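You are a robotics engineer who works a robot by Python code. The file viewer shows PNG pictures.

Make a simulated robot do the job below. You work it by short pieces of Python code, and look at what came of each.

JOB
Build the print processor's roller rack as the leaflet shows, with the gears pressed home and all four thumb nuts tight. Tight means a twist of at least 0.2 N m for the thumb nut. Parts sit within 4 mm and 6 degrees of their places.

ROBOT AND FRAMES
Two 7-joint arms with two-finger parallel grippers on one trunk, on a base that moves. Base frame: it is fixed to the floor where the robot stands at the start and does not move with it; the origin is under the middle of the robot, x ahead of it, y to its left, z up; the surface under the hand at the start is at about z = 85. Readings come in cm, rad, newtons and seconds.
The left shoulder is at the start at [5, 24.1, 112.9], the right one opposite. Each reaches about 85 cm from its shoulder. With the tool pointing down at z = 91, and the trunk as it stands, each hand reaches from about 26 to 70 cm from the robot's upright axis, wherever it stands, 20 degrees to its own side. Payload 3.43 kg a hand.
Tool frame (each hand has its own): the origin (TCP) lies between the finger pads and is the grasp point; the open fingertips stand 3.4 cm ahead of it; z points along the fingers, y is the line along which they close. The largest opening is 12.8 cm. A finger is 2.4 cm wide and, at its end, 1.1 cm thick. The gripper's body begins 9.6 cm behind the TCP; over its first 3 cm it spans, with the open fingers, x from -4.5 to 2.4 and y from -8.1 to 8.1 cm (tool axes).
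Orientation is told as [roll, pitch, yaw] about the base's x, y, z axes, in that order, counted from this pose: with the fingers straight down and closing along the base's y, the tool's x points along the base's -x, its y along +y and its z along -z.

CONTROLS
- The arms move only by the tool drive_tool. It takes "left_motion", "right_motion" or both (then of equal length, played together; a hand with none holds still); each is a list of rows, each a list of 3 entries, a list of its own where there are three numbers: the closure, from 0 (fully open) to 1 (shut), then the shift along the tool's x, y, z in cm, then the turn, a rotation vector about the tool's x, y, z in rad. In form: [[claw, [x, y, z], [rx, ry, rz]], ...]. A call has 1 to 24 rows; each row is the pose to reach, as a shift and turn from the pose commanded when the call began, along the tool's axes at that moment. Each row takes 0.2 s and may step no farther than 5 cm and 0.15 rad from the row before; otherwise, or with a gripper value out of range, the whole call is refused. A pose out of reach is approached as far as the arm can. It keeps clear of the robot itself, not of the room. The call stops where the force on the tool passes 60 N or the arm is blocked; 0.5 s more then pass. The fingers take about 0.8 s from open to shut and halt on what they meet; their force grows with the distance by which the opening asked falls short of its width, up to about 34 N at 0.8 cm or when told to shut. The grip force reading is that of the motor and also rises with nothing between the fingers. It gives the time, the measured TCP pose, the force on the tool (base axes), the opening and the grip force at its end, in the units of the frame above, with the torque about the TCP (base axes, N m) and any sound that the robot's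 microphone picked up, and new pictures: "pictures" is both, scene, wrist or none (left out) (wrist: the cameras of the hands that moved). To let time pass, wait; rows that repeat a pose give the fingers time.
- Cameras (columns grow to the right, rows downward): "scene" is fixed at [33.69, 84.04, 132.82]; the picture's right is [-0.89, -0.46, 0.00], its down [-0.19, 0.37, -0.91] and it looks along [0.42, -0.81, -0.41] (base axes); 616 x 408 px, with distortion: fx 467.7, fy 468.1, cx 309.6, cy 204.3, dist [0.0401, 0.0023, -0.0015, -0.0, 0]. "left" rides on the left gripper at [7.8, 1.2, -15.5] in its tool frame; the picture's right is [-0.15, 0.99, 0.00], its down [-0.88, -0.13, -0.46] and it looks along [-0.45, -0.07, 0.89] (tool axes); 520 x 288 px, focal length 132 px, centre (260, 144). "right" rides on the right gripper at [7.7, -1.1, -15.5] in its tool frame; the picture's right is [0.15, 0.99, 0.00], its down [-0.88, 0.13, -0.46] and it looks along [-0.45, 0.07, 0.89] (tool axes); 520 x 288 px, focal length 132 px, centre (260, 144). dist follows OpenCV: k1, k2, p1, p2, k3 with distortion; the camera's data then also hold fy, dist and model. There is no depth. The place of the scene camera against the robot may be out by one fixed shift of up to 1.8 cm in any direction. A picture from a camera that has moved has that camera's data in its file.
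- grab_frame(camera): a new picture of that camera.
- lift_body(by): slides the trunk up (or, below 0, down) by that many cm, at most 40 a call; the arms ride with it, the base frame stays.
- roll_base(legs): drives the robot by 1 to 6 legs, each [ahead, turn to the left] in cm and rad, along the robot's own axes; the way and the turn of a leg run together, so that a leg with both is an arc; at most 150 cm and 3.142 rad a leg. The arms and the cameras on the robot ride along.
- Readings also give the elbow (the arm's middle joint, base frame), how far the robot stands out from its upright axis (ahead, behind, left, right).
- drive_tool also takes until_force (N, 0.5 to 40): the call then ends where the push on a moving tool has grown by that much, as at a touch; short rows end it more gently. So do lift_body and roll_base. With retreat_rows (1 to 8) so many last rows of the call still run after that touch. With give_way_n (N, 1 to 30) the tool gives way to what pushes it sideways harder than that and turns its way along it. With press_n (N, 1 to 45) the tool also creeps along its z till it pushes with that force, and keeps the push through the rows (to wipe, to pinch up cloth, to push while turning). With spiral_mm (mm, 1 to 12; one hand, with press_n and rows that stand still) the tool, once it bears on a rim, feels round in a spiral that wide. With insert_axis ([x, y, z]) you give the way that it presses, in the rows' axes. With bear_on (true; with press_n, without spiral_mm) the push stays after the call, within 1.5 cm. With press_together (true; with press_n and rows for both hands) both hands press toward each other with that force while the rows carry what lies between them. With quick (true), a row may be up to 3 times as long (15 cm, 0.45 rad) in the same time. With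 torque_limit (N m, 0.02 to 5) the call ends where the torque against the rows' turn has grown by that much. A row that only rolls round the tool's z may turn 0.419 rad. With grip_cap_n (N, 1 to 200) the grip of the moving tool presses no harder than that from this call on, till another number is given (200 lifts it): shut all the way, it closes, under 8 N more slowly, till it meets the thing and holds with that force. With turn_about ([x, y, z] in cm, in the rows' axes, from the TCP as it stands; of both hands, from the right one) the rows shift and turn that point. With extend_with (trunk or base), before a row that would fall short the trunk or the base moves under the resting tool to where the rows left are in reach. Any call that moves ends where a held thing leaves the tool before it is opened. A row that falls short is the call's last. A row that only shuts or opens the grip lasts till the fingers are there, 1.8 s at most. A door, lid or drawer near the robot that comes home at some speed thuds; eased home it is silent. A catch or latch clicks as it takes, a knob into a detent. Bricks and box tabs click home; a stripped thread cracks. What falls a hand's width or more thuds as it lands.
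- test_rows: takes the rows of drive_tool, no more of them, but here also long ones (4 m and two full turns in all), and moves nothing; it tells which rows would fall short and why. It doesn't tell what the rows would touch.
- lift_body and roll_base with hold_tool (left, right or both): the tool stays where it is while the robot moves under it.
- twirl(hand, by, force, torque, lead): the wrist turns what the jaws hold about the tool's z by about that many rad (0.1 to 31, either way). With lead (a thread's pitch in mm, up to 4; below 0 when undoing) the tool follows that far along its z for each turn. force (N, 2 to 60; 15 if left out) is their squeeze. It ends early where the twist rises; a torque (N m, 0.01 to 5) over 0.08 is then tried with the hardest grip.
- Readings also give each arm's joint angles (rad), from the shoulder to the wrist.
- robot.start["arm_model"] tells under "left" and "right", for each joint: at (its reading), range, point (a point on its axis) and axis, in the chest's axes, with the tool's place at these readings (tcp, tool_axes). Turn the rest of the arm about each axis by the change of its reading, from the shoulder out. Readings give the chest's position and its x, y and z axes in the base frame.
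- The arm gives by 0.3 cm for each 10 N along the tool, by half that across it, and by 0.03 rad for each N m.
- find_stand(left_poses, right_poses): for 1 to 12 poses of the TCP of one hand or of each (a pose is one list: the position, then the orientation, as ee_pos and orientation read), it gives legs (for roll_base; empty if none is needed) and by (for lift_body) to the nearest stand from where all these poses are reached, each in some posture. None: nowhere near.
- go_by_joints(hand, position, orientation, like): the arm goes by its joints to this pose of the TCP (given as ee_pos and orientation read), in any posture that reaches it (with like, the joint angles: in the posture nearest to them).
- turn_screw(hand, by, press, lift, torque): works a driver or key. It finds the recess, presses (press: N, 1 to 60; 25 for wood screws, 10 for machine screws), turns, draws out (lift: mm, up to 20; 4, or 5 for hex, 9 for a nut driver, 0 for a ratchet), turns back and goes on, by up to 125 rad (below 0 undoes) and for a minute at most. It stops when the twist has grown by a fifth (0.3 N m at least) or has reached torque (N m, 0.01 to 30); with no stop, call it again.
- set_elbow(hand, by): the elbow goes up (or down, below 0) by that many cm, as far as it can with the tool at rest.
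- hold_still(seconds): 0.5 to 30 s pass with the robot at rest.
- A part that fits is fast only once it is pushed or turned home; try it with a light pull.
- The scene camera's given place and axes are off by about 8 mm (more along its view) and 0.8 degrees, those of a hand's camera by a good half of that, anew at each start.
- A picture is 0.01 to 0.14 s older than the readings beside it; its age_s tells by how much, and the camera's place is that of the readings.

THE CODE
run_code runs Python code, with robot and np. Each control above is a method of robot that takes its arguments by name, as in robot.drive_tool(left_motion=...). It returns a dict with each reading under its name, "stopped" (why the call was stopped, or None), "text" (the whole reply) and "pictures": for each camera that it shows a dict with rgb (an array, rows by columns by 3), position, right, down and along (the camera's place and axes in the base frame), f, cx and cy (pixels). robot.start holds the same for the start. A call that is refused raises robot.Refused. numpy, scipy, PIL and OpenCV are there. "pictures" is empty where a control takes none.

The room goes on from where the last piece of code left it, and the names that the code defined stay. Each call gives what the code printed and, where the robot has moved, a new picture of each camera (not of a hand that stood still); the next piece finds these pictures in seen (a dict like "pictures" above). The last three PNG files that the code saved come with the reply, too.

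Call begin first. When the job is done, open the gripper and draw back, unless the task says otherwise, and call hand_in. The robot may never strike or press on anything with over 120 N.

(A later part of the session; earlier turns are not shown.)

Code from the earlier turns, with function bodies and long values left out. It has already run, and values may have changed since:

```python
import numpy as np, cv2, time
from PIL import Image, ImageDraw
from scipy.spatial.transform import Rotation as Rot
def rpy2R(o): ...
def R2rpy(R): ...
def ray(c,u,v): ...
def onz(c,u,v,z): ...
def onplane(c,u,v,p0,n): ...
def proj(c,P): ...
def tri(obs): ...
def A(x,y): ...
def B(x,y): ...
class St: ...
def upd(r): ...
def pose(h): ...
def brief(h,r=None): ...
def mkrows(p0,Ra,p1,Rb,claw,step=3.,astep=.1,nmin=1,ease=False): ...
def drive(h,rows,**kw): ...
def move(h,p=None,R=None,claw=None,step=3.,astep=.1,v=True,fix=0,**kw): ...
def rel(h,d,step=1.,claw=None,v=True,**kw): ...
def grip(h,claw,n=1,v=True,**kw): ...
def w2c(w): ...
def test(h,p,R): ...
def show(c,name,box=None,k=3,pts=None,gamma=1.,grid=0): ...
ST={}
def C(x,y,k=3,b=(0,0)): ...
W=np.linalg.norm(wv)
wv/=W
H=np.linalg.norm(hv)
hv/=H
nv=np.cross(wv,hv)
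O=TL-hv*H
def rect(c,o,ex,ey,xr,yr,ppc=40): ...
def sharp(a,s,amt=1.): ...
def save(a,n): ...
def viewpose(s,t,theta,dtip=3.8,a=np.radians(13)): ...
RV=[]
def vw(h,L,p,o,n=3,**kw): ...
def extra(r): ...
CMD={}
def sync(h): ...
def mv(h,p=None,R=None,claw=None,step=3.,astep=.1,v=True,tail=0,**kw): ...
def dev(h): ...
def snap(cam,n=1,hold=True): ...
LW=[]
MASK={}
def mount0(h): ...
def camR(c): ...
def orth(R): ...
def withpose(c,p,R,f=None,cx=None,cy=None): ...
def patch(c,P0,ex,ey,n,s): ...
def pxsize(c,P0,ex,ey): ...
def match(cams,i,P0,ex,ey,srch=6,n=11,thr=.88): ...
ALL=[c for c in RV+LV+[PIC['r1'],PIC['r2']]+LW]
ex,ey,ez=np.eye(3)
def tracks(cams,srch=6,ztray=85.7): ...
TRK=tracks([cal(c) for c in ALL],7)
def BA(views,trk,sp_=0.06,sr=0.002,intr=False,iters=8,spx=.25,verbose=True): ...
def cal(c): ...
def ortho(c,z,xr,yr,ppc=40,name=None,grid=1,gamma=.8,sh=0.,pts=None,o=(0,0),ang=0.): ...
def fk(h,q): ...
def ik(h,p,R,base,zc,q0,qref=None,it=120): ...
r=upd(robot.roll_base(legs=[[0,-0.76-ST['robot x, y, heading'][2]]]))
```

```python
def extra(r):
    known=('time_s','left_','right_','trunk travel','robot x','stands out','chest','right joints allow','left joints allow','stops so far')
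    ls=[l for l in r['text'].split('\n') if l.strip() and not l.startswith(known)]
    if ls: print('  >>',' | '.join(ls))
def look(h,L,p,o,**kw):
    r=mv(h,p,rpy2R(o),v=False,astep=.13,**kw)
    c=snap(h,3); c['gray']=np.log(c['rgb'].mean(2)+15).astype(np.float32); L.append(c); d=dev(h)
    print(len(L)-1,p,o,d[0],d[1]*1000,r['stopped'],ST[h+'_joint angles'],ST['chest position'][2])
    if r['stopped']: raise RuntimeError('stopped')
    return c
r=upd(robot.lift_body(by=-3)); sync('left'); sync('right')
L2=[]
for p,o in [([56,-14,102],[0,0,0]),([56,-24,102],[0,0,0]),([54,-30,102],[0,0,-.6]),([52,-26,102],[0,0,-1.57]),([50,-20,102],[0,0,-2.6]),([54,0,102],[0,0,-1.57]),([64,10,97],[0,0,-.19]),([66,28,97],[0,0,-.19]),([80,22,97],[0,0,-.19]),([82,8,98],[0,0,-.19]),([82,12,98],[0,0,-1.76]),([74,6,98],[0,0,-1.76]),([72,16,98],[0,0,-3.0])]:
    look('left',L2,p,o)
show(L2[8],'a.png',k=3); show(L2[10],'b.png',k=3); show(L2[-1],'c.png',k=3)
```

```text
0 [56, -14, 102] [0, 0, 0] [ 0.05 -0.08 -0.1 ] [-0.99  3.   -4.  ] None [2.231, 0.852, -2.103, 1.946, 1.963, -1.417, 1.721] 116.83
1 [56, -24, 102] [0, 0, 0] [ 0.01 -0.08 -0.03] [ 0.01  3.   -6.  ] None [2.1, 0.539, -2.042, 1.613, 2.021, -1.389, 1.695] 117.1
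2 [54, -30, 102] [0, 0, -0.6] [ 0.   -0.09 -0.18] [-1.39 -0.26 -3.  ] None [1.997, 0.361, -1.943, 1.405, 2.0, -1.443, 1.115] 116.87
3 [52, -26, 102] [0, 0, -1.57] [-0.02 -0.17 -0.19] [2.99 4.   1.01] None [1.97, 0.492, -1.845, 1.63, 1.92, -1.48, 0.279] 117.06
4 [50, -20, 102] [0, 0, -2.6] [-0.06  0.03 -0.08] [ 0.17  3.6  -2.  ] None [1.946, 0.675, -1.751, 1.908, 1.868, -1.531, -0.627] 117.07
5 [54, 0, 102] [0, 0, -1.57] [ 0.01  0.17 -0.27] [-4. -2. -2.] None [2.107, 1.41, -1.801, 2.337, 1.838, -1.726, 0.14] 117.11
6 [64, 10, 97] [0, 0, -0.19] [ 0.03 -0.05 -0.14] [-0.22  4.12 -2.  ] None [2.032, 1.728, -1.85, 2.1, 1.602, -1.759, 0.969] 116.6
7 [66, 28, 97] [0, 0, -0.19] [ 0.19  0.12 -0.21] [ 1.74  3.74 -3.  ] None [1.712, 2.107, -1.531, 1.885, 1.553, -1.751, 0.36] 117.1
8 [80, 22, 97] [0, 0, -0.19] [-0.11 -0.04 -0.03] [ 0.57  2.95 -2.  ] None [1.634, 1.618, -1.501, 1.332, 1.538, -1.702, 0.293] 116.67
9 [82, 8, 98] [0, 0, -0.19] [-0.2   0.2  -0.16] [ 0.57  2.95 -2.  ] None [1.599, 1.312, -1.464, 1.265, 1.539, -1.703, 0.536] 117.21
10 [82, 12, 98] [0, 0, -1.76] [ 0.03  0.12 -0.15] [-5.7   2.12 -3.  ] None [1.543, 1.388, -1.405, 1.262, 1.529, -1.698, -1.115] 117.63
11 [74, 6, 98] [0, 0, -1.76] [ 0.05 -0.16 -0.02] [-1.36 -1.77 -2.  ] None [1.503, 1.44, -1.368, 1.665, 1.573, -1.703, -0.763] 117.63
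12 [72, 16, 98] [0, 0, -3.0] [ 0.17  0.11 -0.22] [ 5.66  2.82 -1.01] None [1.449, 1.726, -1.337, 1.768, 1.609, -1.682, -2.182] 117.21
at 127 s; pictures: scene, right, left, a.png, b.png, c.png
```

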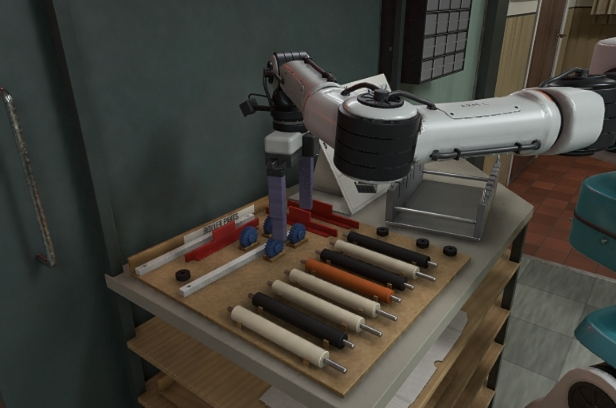

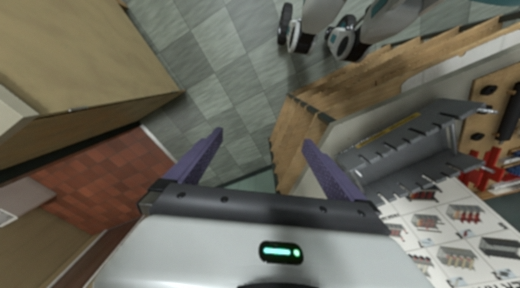

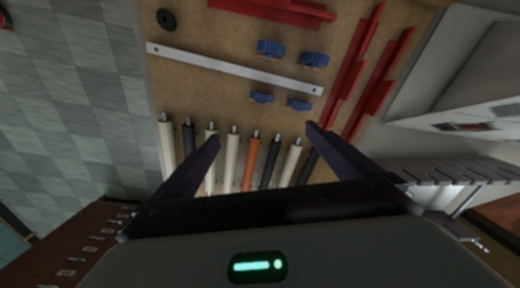

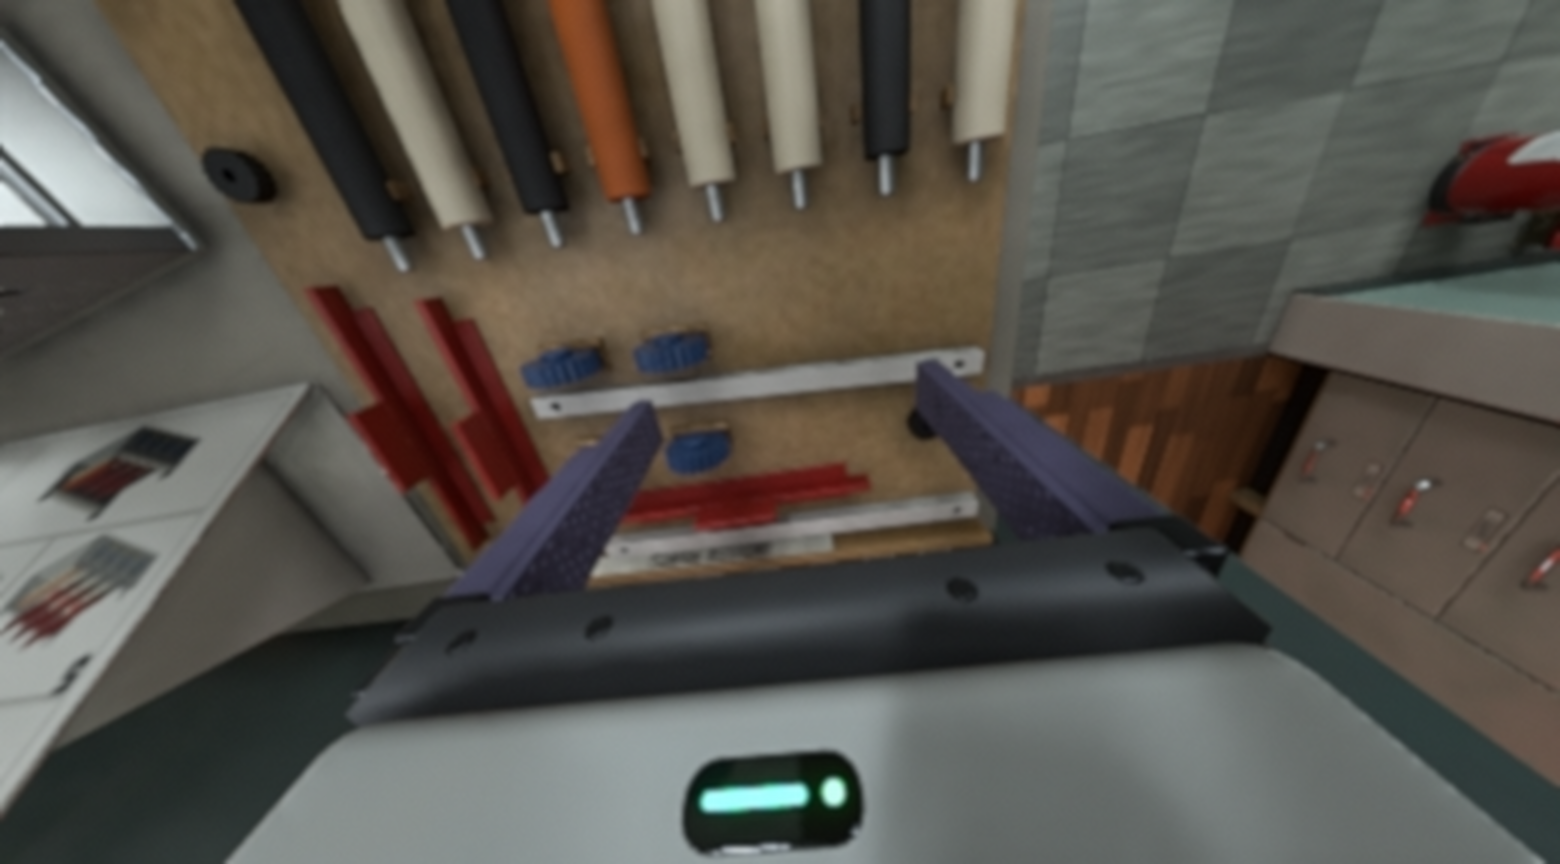

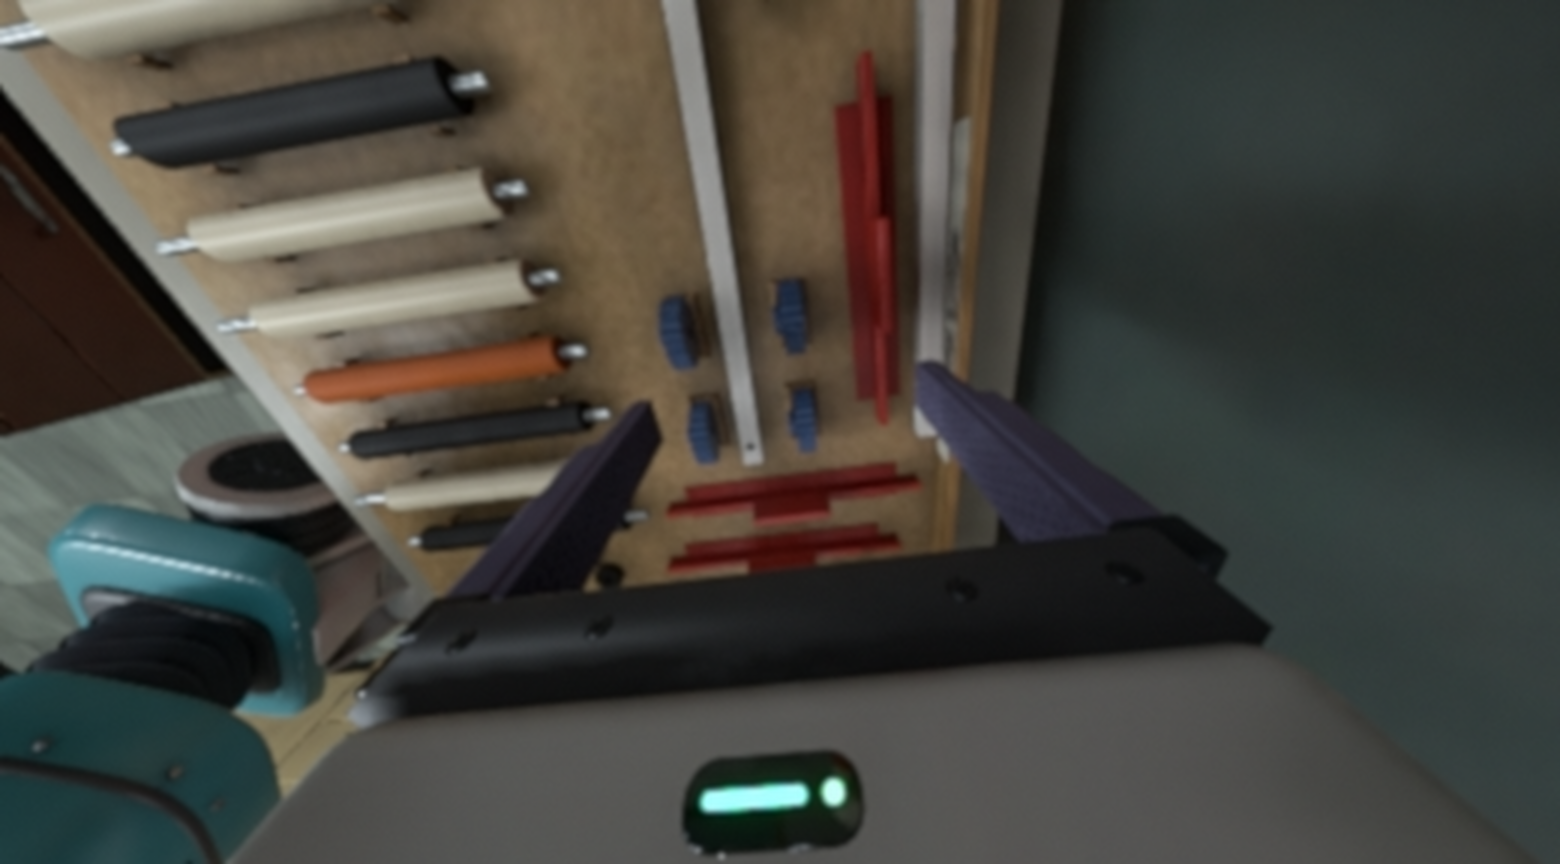

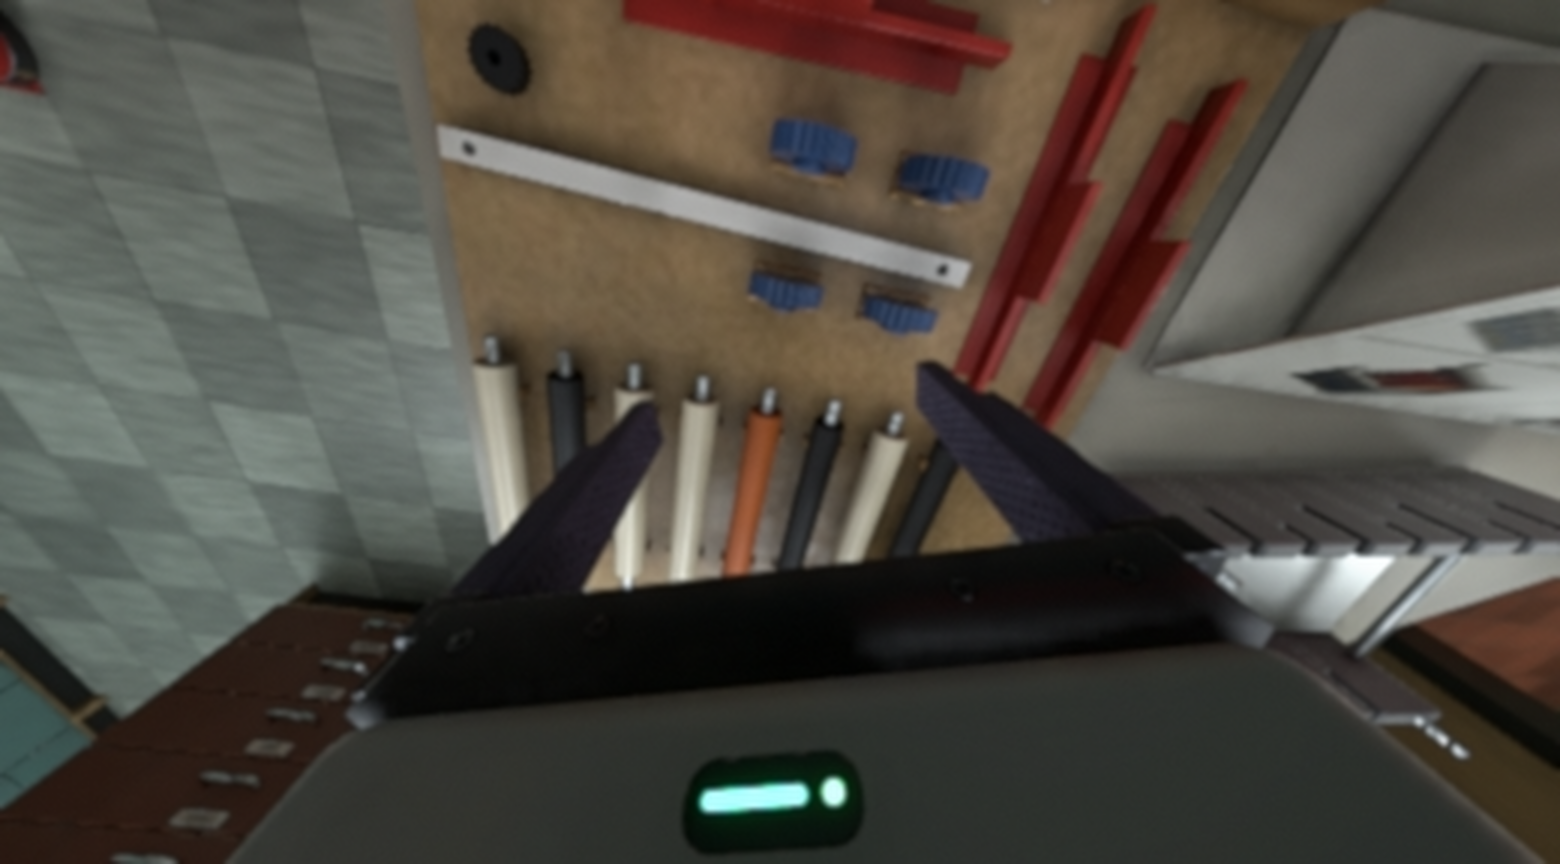

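```python
n0=len(ALL); ALL2=ALL+L2
def tracks(cams,src,srch=5,ztray=85.8):
    out=[]
    for i in src:
        c=cams[i]
        m=cv2.erode(MASK[c['cam']],np.ones((15,15),np.uint8))
        F=cv2.goodFeaturesToTrack(cv2.GaussianBlur(c['gray'],(0,0),1.),110,0.004,9,mask=m,blockSize=7)
        for u,v in F[:,0]:
            cand=[]
            p,d=ray(c,u,v)
            Q=onplane(c,u,v,O,nv); s,t=(Q-O)@wv,(Q-O)@hv
            if d@nv<0 and 1<s<W-1 and 1<t<H-1: cand.append((Q,wv,hv,'L'))
            if d[2]<-.2:
                Q=onz(c,u,v,ztray)
                if 40<Q[0]<97 and -3<Q[1]<42: cand+= [(onz(c,u,v,z),ex,ey,'T') for z in(ztray,ztray+1.4)]
                Q=onz(c,u,v,93.8)
                if (abs(Q[0]-43)<2 or abs(Q[0]-61.7)<2) and -39<Q[1]<-7: cand.append((Q,ex,ey,'R'))
                if not cand: cand.append((onz(c,u,v,0),ex,ey,'F'))
            best=None
            for Q,a,b,k in cand:
                o=match(cams,i,Q,a,b,srch)
                if o and len(o)>=3 and (best is None or len(o)>len(best[1])): best=(Q,o,k)
            if best: out.append(best)
    return out
t0=time.time(); TRK2=tracks([cal(c) for c in ALL2],range(n0,len(ALL2))); print(len(TRK2),time.time()-t0)
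mn,V,X,e=BA(ALL2,TRK+TRK2)
print(V[n0:]*[1,1,1,1e3,1e3,1e3]); print(V[n0:].mean(0),V[:n0].mean(0))
```

```text
480 34.2187340259552
median px 0.14028357063347732 V std [0.06 0.06 0.06 1.12 1.15 1.21]
[[-0.07 -0.31  0.64 -3.77  2.3  -0.79 -0.   -0.47 -0.44]
 [ 1.04 -0.54 -0.32  4.7   6.72  8.45  0.   -0.5  -0.48]]
[[0.02 0.02 0.03 0.46 0.55 0.61 0.   0.06 0.06]
 [0.02 0.02 0.03 0.54 0.6  0.58 0.   0.05 0.05]]
[[ 0.03  0.07 -0.02  1.13  2.11 -0.57]
 [-0.12  0.    0.04 -0.32 -0.05 -0.12]
 [-0.04  0.01  0.03  1.61  0.42  0.24]
 [-0.04  0.11  0.01 -1.47 -0.26 -0.37]
 [-0.01  0.05 -0.06 -2.27 -2.41 -1.45]
 [-0.02 -0.1   0.02  0.03  0.22 -1.62]
 [ 0.08 -0.13 -0.03  0.65 -0.63 -0.73]
 [-0.02 -0.07 -0.04 -1.1   0.32  0.38]
 [ 0.05  0.04 -0.01 -0.08  1.35 -1.24]
 [ 0.02 -0.01  0.04 -0.62  1.11 -1.59]
 [ 0.   -0.13 -0.05  0.75  1.18  2.62]
 [ 0.05  0.04  0.04  1.2  -0.97  0.61]
 [-0.08 -0.08 -0.05 -0.15 -0.92  0.4 ]]
[-0.01 -0.02 -0.01 -0.    0.   -0.  ] [ 0.    0.01  0.    0.   -0.    0.  ]
at 127 s; pictures: none, as the robot has not moved
```

```python
MNT=mn
for c,v in zip(ALL2,V):
    c['tcp_raw']=c.get('tcp_raw',c['tcp']); c['tcp_ba']=(c['tcp_raw'][0]+v[:3],Rot.from_rotvec(v[3:]).as_matrix()@c['tcp_raw'][1])
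lib6=r'''
from scipy.ndimage import map_coordinates as mapc
def Rz(a): return Rot.from_euler('z',a).as_matrix()
def hmask(c):
    if c['cam']=='scene' or c.get('w',12.8)>12.5: return MASK[c['cam']]
    h=c['cam']; m=np.ones((288,520),np.uint8); t,Rm,f,cx,cy=MNT[h]; cc=withpose({},t,Rm,f,cx,cy); w=c['w']/2
    poly=[(133,198),(158,176),(178,176),(180,184),(370,197),(385,210),(442,288),(86,288)] if h=='right' else [(133,205),(143,195),(365,170),(387,168),(414,178),(514,288),(66,288)]
    cv2.fillPoly(m,[np.array(poly)],0)
    for s in(-1,1):
        P=np.array([[x,s*y,z] for x in(-1.35,1.35) for y,z in((w-.1,3.5),(w+1.3,3.5),(w+1.9,-1),(w-.1,-9),(w+2.2,-9))])
        cv2.fillConvexPoly(m,cv2.convexHull(np.round(proj(cc,P)).astype(np.int32)),0)
    m[:2]=0; m[-2:]=0; m[:,:2]=0; m[:,-2:]=0
    return m
def edgefit(model,x0,sig,cams,srch=(3,2,1.5,1.5),minG=2.5,verbose=True,maxpx=.35):
    """model(x,cam,xref)->(P,T): 3D edge points and tangents"""
    x=np.array(x0,float); x0=x.copy(); sig=np.array(sig,float)
    ms=[cv2.erode(hmask(c),np.ones((5,5),np.uint8)) for c in cams]
    for s in srch:
        D=[]; xr=x.copy()
        for c,m in zip(cams,ms):
            P,T=model(x,c,xr)
            if len(P)==0: continue
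            dep=(P-c['position'])@c['along']
            uv=proj(c,P); t=(proj(c,P+.01*T)-uv)/.01; tl=np.linalg.norm(t,axis=1); n=np.stack([-t[:,1],t[:,0]],1)/tl[:,None]
            ok=(dep>3)&(uv[:,0]>3)&(uv[:,1]>3)&(uv[:,0]<m.shape[1]-4)&(uv[:,1]<m.shape[0]-4)&(dep/c['f']<maxpx)
            ok[ok]=m[np.round(uv[ok,1]).astype(int),np.round(uv[ok,0]).astype(int)]>0
            if not ok.any(): continue
            ss=np.arange(-s-.5,s+.51,.25); G=uv[ok,None]+ss[None,:,None]*n[ok,None]
            if 'spl' not in c: 
                from scipy.ndimage import spline_filter
                c['spl']=[spline_filter(np.asarray(c['rgb'][...,k],float),3) for k in range(3)]
            I=np.stack([mapc(c['spl'][k],[G[...,1],G[...,0]],order=3,prefilter=False) for k in range(3)],-1)
            g=np.linalg.norm(I[:,4:]-I[:,:-4],axis=2)/1.732; sm=ss[2:-2]
            k=(g*np.exp(-.5*(sm/s)**2*.7)).argmax(1); k=g.argmax(1); ii=np.arange(len(k)); good=(k>0)&(k<len(sm)-1)&(g[ii,k]>minG)
            k=np.clip(k,1,len(sm)-2); a,b,d=g[ii,k-1],g[ii,k],g[ii,k+1]; off=sm[k]+.25*np.clip((a-d)/(2*(a-2*b+d)-1e-9),-1,1)
            idx=np.where(ok)[0][good]
            if len(idx): D.append((c,idx,n[idx],uv[idx]+off[good,None]*n[idx],np.minimum(b[good]/12,1)))
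        def res(x): return np.concatenate([((proj(c,model(x,c,xr)[0][idx])-uv)*n).sum(1)*w/.3 for c,idx,n,uv,w in D])
        for it in range(3):
            r=res(x); w=1/np.sqrt(1+r**2/1.5); J=np.stack([(res(x+1e-4*np.eye(len(x))[j])-r)/1e-4 if sig[j]>1e-5 else 0*r for j in range(len(x))],1)*w[:,None]
            Hh=J.T@J+np.diag(1/sig**2); x=x-np.linalg.solve(Hh,J.T@(r*w)+(x-x0)/sig**2)
    if verbose: print('n',len(r),'med',round(np.median(np.abs(r))*.3,2),'x',np.round(x,3).tolist())
    return x
def seg(a,b,n,m=.12):
    a=np.array(a,float);b=np.array(b,float); t=np.linspace(m,1-m,n)[:,None] if n>1 else np.array([[.5]])
    return a+(b-a)*t, np.tile((b-a)/np.linalg.norm(b-a),(n,1))
def cat(L): return np.vstack([l[0] for l in L]),np.vstack([l[1] for l in L])
def rackmodel(x,c=None,xr=None):
    cx,cy,yaw,zt,sep,th,pit,wd,ws,hl=x; L=[]
    e=[-hl]
    for k in range(-3,4): w=wd if k%2 else ws; e+=[k*pit-w/2,k*pit+w/2]
    e.append(hl)
    for s in(-1,1):
        for a,b in zip(e[::2],e[1::2]):
            xi,xo=s*(sep-th)/2,s*(sep+th)/2
            L+=[seg([xi,a,0],[xi,b,0],3,.25),seg([xo,a,0],[xo,b,0],3,.25),seg([xi,a,0],[xo,a,0],2,.35),seg([xi,b,0],[xo,b,0],2,.35)]
    P,T=cat(L); R=Rz(yaw); return P@R.T+[cx,cy,zt],T@R.T
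def cylsil(a,u,r,s0,s1,cp,n):
    d=cp-a; d=d-u*(d@u); D=np.linalg.norm(d); d/=D; e=np.cross(u,d); ca=r/D; sa=np.sqrt(1-ca*ca)
    return [seg(a+u*s0+r*(ca*d+k*sa*e),a+u*s1+r*(ca*d+k*sa*e),n,.08) for k in(-1,1)]
def arc(a,u,r,cp,angs):
    d=cp-a; d=d-u*(d@u); d/=np.linalg.norm(d); e=np.cross(u,d); an=np.radians(angs)[:,None]
    return a+r*(np.cos(an)*d+np.sin(an)*e), -np.sin(an)*d+np.cos(an)*e
def rollermodel(x,c,xr):
    cx,cy,cz,yaw,pit,r,hl,rs,ln,lf=x; a=np.array([cx,cy,cz]); u=np.array([np.cos(yaw)*np.cos(pit),np.sin(yaw)*np.cos(pit),np.sin(pit)]); cp=c['position']
    L=cylsil(a,u,r,-hl,hl,cp,16)
    ar=xr[:3]; ur=np.array([np.cos(xr[3]),np.sin(xr[3]),0])
    for s,l in((-1,ln),(1,lf)):
        facing=s*((cp-ar)@ur)>xr[6]
        L.append(arc(a+s*hl*u,u,r,cp,np.array([-130,-110,110,130.]) if facing else np.array([-60,-45,45,60.])))
        L+=cylsil(a,u,rs,s*(hl+l-.9),s*(hl+l-.2),cp,2)
        L.append(arc(a+s*(hl+l)*u,u,rs,cp,np.array([180.]) if facing else np.array([0.])))
    return cat(L)
def overlay(c,model,x,name=None,k=5,pad=12,gamma=.8):
    P,_=model(np.array(x),c,np.array(x)); uv=proj(c,P); sh=c['rgb'].shape
    box=(max(0,int(uv[:,0].min())-pad),max(0,int(uv[:,1].min())-pad),min(sh[1],int(uv[:,0].max())+pad),min(sh[0],int(uv[:,1].max())+pad))
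    return show(c,name,box,k,uv,gamma)
'''
open('lib6.py','w').write(lib6); exec(lib6)
rk0=[52.05,-23.52,.013,93.8,18.9,1.25,3.28,.9,.65,14.9]; sg=[.5,.5,.02,.5,.3,.2,.05,.2,.2,.3]
RK=edgefit(rackmodel,rk0,sg,[cal(c) for c in RV[:14]],(2,1.5,1.2))
RK=edgefit(rackmodel,rk0,sg,[cal(c) for c in L2[:6]],(2,1.5,1.2))
CR=[cal(c) for c in RV[:14]+L2[:6]]
RK=edgefit(rackmodel,rk0,sg,CR,(2,1.5,1.2))
overlay(cal(L2[1]),rackmodel,RK,'a.png',6)
CT=[cal(c) for c in LW+L2[5:]]
ROL=[]
for i,(kind,xy) in enumerate([('k',(57.3,5.45)),('c',(58.2,9.95)),('k',(59.1,14.35)),('o',(60,18.75)),('c',(60.9,23.2)),('c',(61.8,27.6)),('k',(62.7,32)),('c',(63.6,36.3))]):
    x0=[*xy,87.4,-.197,0,1.12 if kind=='c' else 1.05,8.65,.35,3.3 if kind=='c' else 1.7,1.7]
    print(kind,end=' '); ROL.append(edgefit(rollermodel,x0,[.5,.5,.5,.03,.003,.2,.3,.1,.3,.3],CT,(2.5,2,1.5)))
overlay(cal(LW[2]),rollermodel,ROL[1],'b.png',8)
```

```text
n 1520 med 0.25 x [52.048, -23.531, 0.014, 93.753, 18.953, 1.328, 3.291, 0.903, 0.721, 15.007]
n 508 med 0.24 x [52.06, -23.533, 0.013, 93.706, 18.974, 1.25, 3.302, 0.908, 0.727, 15.008]
n 2029 med 0.26 x [52.052, -23.53, 0.014, 93.743, 18.957, 1.307, 3.294, 0.907, 0.724, 15.007]
k n 586 med 0.15 x [57.238, 5.449, 87.068, -0.202, 0.0, 1.14, 8.551, 0.217, 1.842, 1.73]
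c n 618 med 0.17 x [58.118, 9.958, 87.179, -0.202, 0.0, 1.179, 8.559, 0.221, 3.609, 1.734]
k n 630 med 0.13 x [59.081, 14.454, 87.094, -0.201, 0.001, 1.135, 8.545, 0.206, 1.872, 1.708]
o n 521 med 0.33 x [60.004, 18.928, 87.213, -0.203, 0.002, 1.11, 8.563, 0.215, 1.84, 1.671]
c n 548 med 0.22 x [60.841, 23.471, 87.261, -0.202, 0.002, 1.154, 8.52, 0.238, 3.502, 1.771]
c n 476 med 0.2 x [61.762, 27.95, 87.254, -0.203, 0.001, 1.167, 8.545, 0.226, 3.394, 1.758]
k n 392 med 0.16 x [62.722, 32.46, 87.114, -0.2, -0.001, 1.14, 8.564, 0.196, 1.78, 1.746]
c n 229 med 0.14 x [63.543, 36.743, 87.076, -0.2, 0.001, 1.408, 8.532, 0.003, 3.688, 1.875]
at 127 s; pictures: a.png, b.png
```

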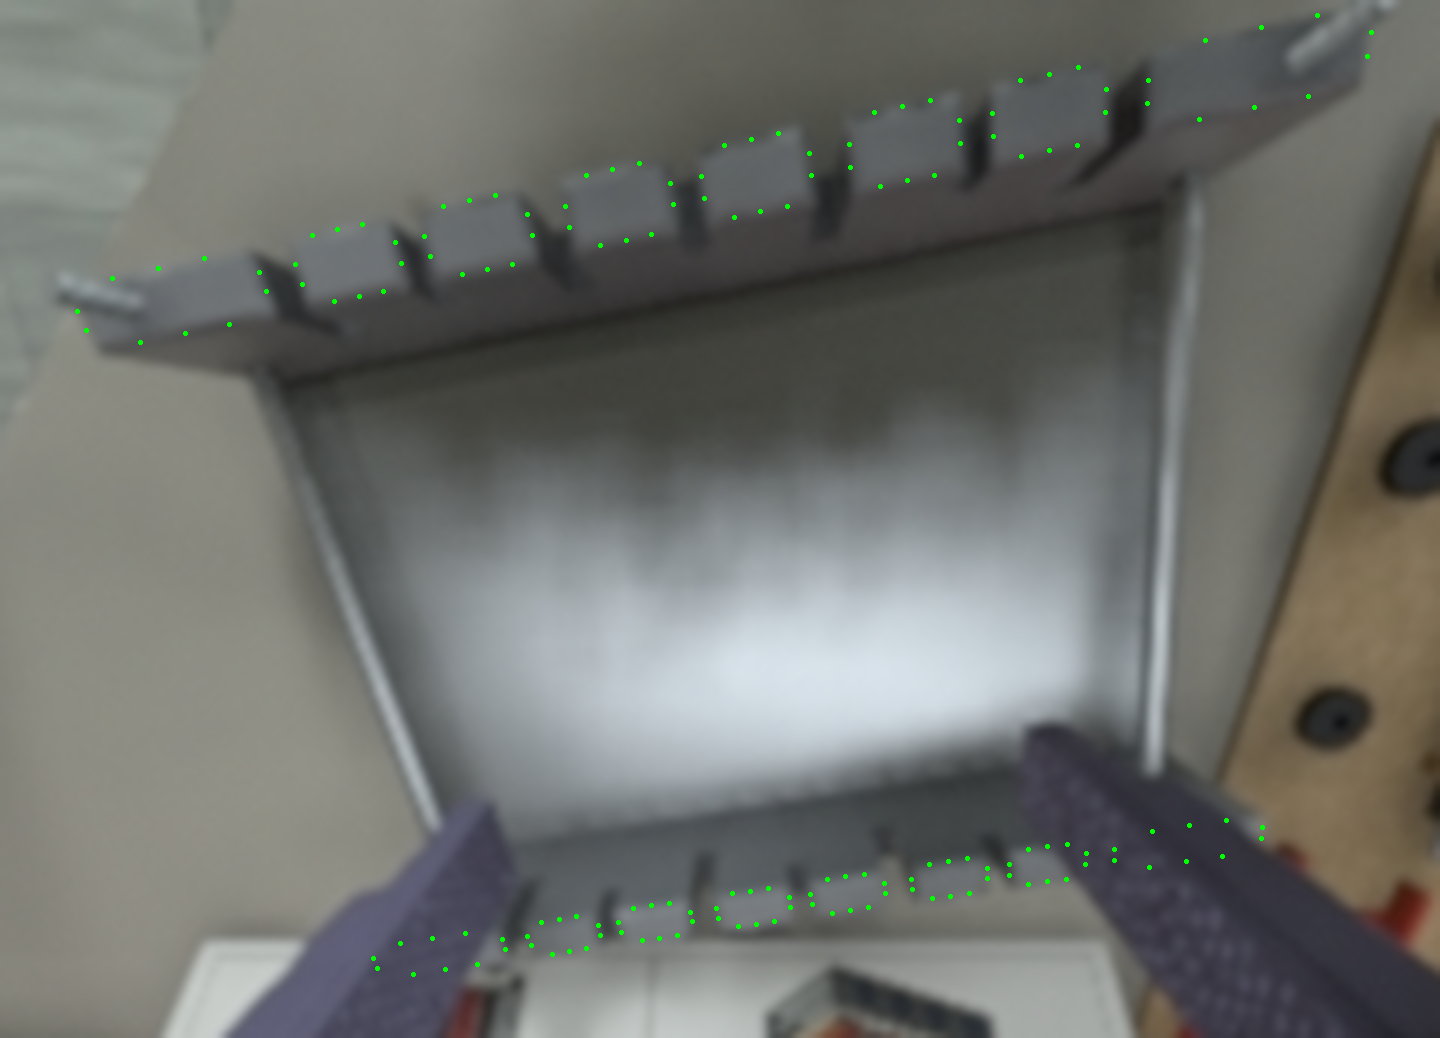

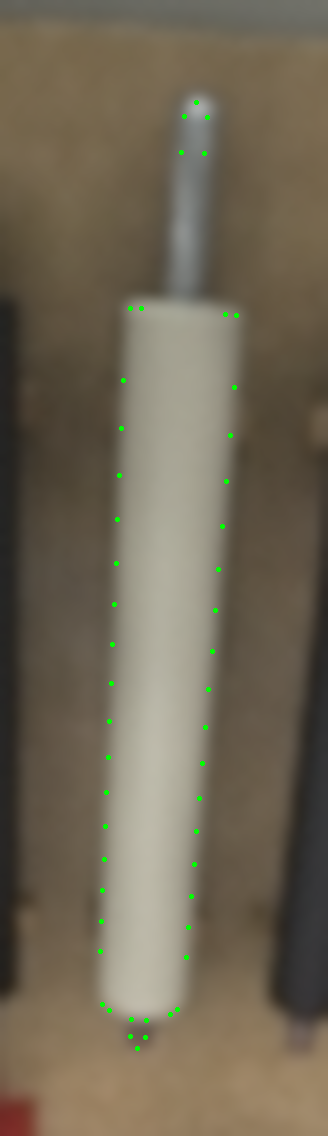

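```python
def rackframe(RK):
    return np.array([RK[0],RK[1],0]),np.array([np.cos(RK[2]),np.sin(RK[2]),0]),np.array([-np.sin(RK[2]),np.cos(RK[2]),0])
RC,RU,RVv=rackframe(RK)
def side(c,o,e1,sr,zr,ppc=45,gamma=.7,sh=0.):
    a=rect(c,np.array([o[0],o[1],0]),e1,ez,sr,zr,ppc)
    if sh: a=sharp(a,ppc*.18,sh)
    im=Image.fromarray((255*(np.clip(a,0,255)/255)**gamma).astype(np.uint8)); d=ImageDraw.Draw(im)
    for s in np.arange(np.ceil(sr[0]),sr[1]): u=(s-sr[0])*ppc; d.line([u,0,u,6],fill=(255,255,0)); d.text((u-6,7),'%g'%s,fill=(255,255,0))
    for z in np.arange(np.ceil(zr[0]),zr[1]): v=(zr[1]-z)*ppc; d.line([0,v,6,v],fill=(255,255,0)); d.line([im.size[0]-6,v,im.size[0],v],fill=(255,255,0)); d.text((8,v-5),'%g'%z,fill=(255,255,0))
    return np.array(im)
save(np.vstack([side(cal(RV[2]),RC-RU*10.13,-RVv,(-17,17),(84,98)),side(cal(RV[2]),RC-RU*9.48,-RVv,(-17,17),(92,98)),side(cal(RV[0]),RC+RU*9.48,-RVv,(-17,17),(92,98))]),'a.png')
TU=np.array([np.cos(-.202),np.sin(-.202),0]); TV=np.array([-TU[1],TU[0],0])
ortho(cal(L2[10]),87.1,(66,96),(16,52),40,'b.png',1,ang=-.202)
ortho(cal(L2[12]),87.1,(62,92),(8,48),38,'c.png',1,ang=-.202)
```

```text
at 127 s; pictures: a.png, b.png, c.png
```

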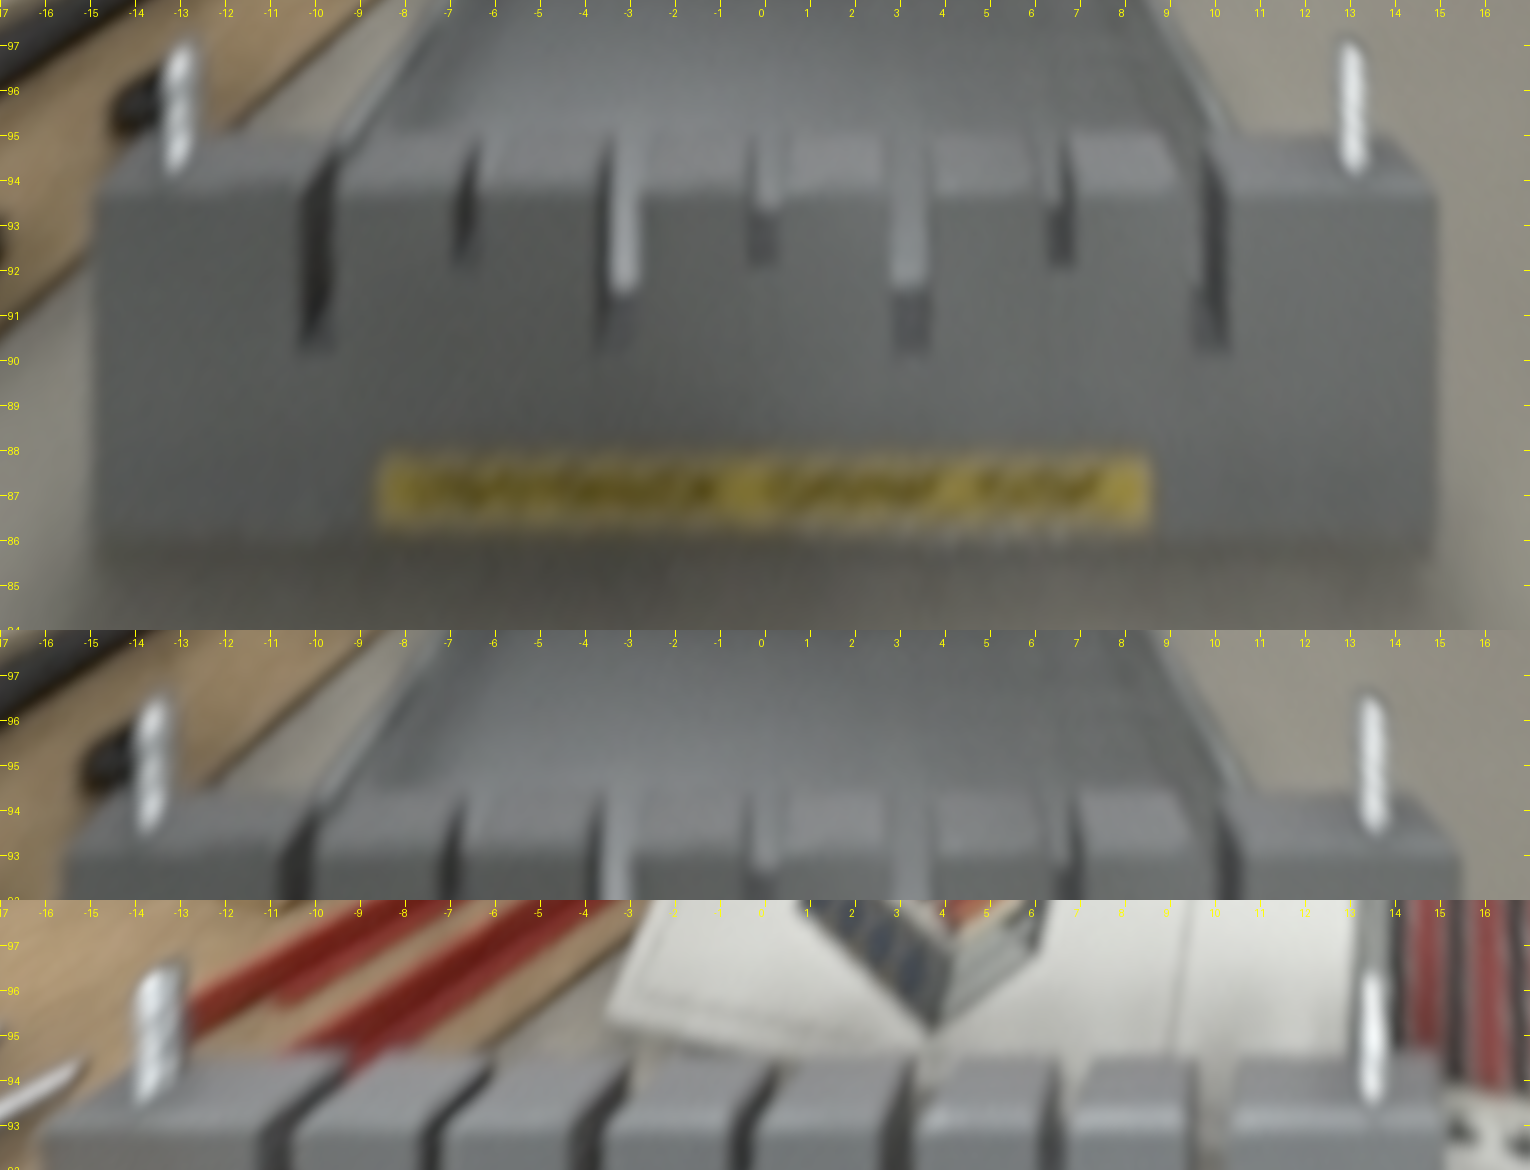

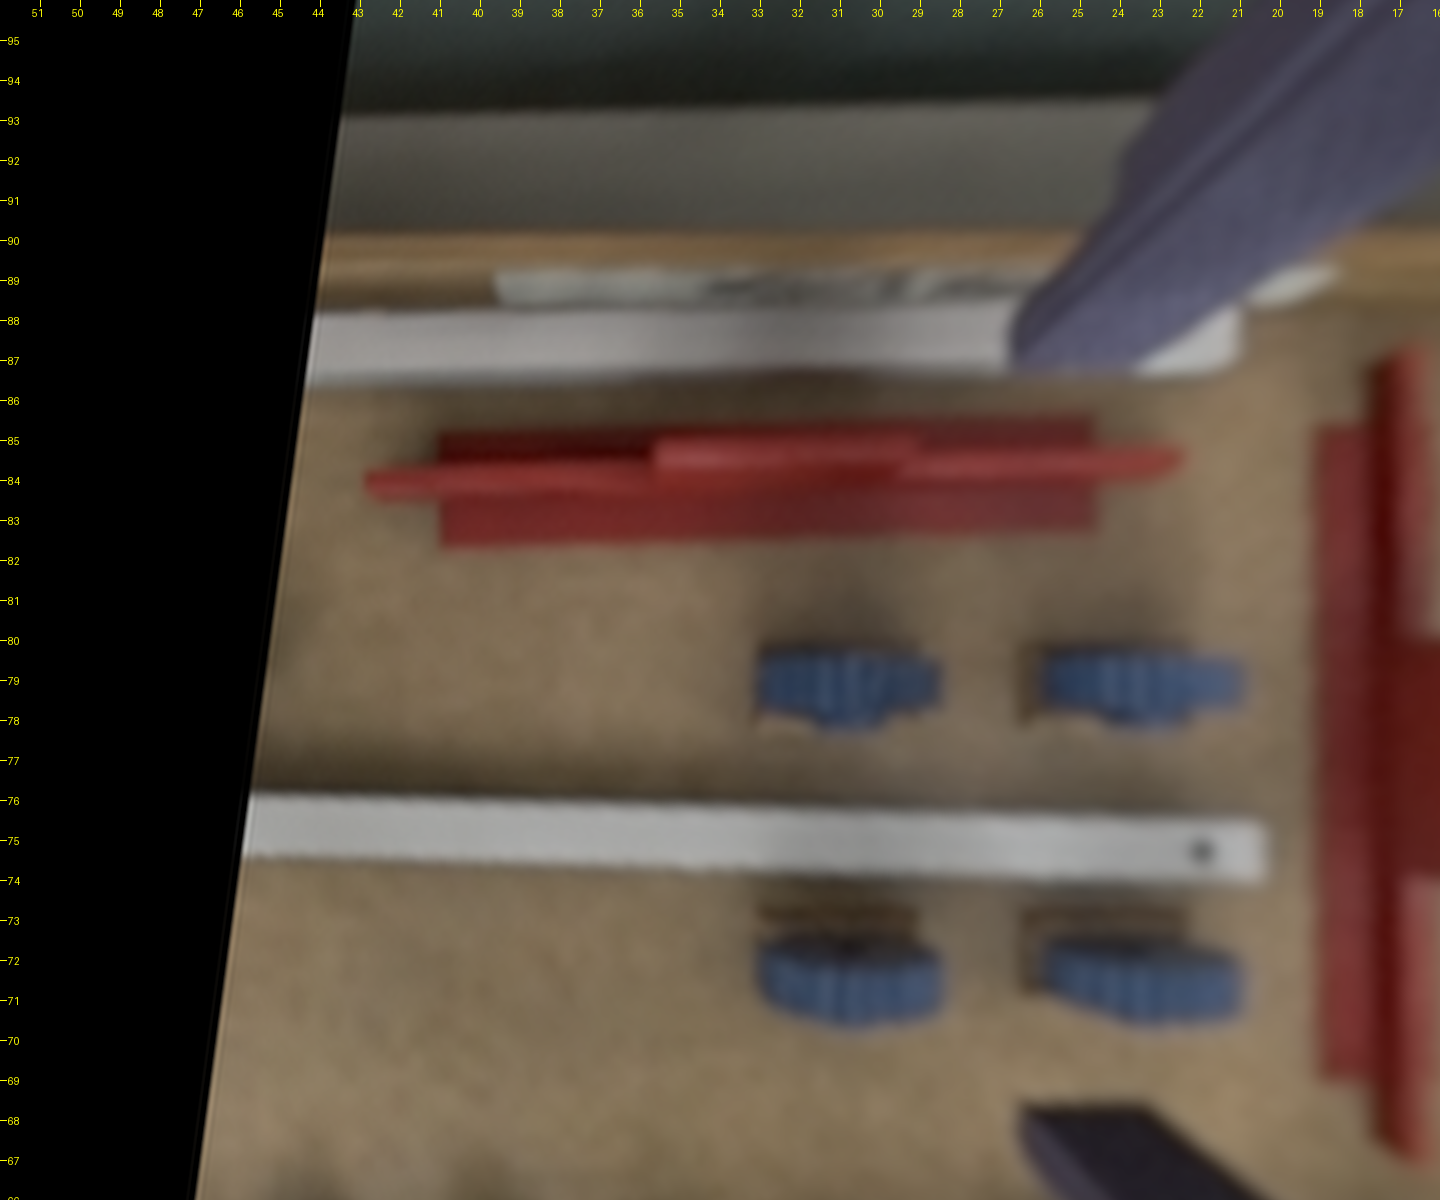

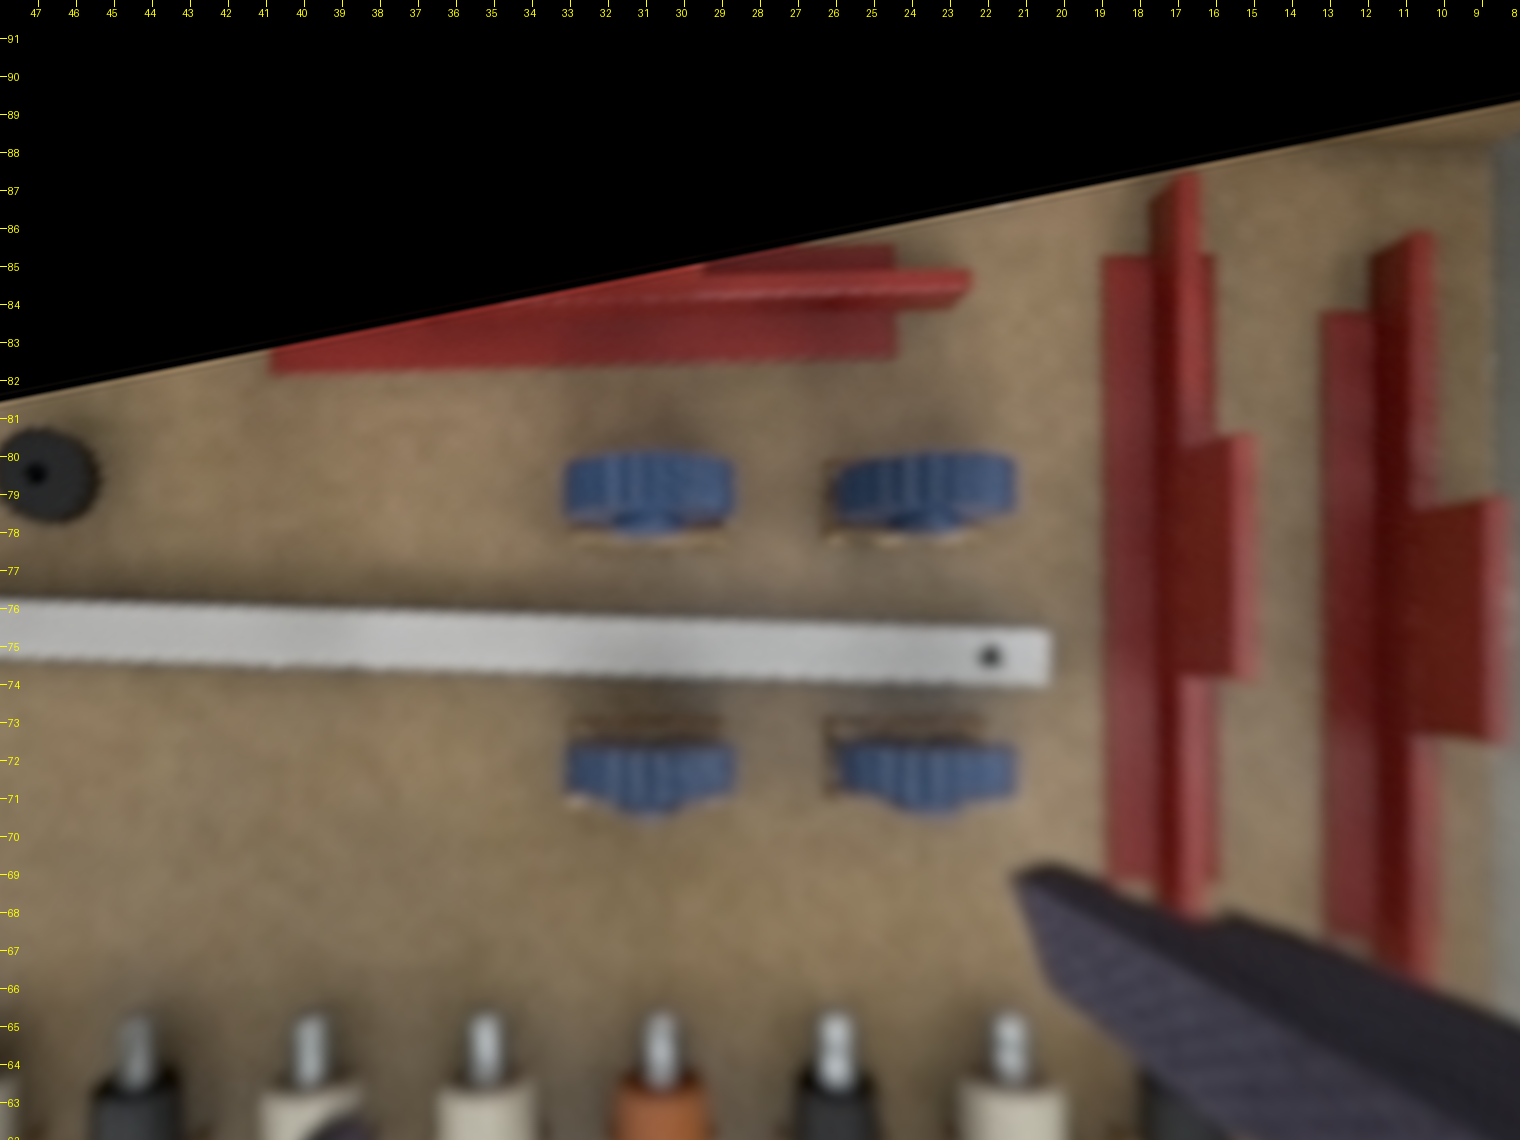

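```python
lib7=r'''
def meas(h,n=2):
    ps=[];Rs=[];F=[];T=[]
    for i in range(n):
        upd(robot.hold_still(seconds=.5)); p,R=pose(h); ps.append(p); Rs.append(R); F.append(ST[h+'_wrist_force']); T.append(ST[h+'_torque'])
    ST['Fm']=np.mean(F,0); ST['Tm']=np.mean(T,0)
    return np.mean(ps,0),Rot.from_matrix(Rs).mean().as_matrix()
def nudge(h,dp=(0,0,0),dr=(0,0,0),step=1.,**kw):
    kw.setdefault('v',False)
    return mv(h,CMD[h][0]+np.array(dp,float),Rot.from_rotvec(dr).as_matrix()@CMD[h][1],step=step,**kw)
def fine(h,p,R,it=3,tol=.07,atol=.0035,v=True):
    p=np.array(p,float)
    for i in range(it+1):
        pm,Rm=meas(h); dp=p-pm; dr=Rot.from_matrix(R@Rm.T).as_rotvec()
        if i==it or (np.abs(dp).max()<tol and np.abs(dr).max()<atol): break
        nudge(h,dp*.9,dr*.7)
    if v: print('fine',i,'at',np.round(pm,2),'dp',np.round(dp,2),'dr',np.round(dr*1e3,1),'F',np.round(ST['Fm'],1),'w',ST[h+'_gripper_width'])
def goto(h,p,R,**kw):
    """free move, offset from the measured pose"""
    pm,Rm=pose(h); kw.setdefault('astep',.13); kw.setdefault('v',False)
    r=mv(h,p,R,**kw)
    if r['stopped'] or 'out of reach' in r['text']: brief(h); raise RuntimeError('stopped')
    return r
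def shot(h,n=3):
    c=snap(h,n); c['gray']=np.log(c['rgb'].mean(2)+15).astype(np.float32); return c
def Ry(yaw): return rpy2R([0,0,yaw])
'''
open('lib7.py','w').write(lib7); exec(lib7)
ROL[7][:3]=[63.62,36.96,87.2]
h='left'
x=ROL[1]; P=np.array([x[0],x[1],92.5]); R=Ry(x[3])
goto(h,[P[0]+3,P[1],98],R,claw=w2c(3.5))
goto(h,P,R,step=2); fine(h,P,R)
c=shot(h); cc=cal(c)
xx=edgefit(rollermodel,x,[.3,.3,1e-6,.02,1e-6,.1,.1,1e-6,.1,.1],[cc]); print(xx[:4]-x[:4])
overlay(cc,rollermodel,x,'a.png',6,pad=50)
```

```text
fine 3 at [58.14 10.06 92.51] dp [-0.02 -0.1  -0.01] dr [-7.7 -2.5  4.7] F [0.2 0.  0.2] w 3.47
n 46 med 0.06 x [58.078, 10.069, 87.179, -0.199, 0.0, 1.191, 8.584, 0.221, 3.48, 1.734]
[-0.04  0.11  0.    0.  ]
at 139 s; pictures: scene, left, a.png
```

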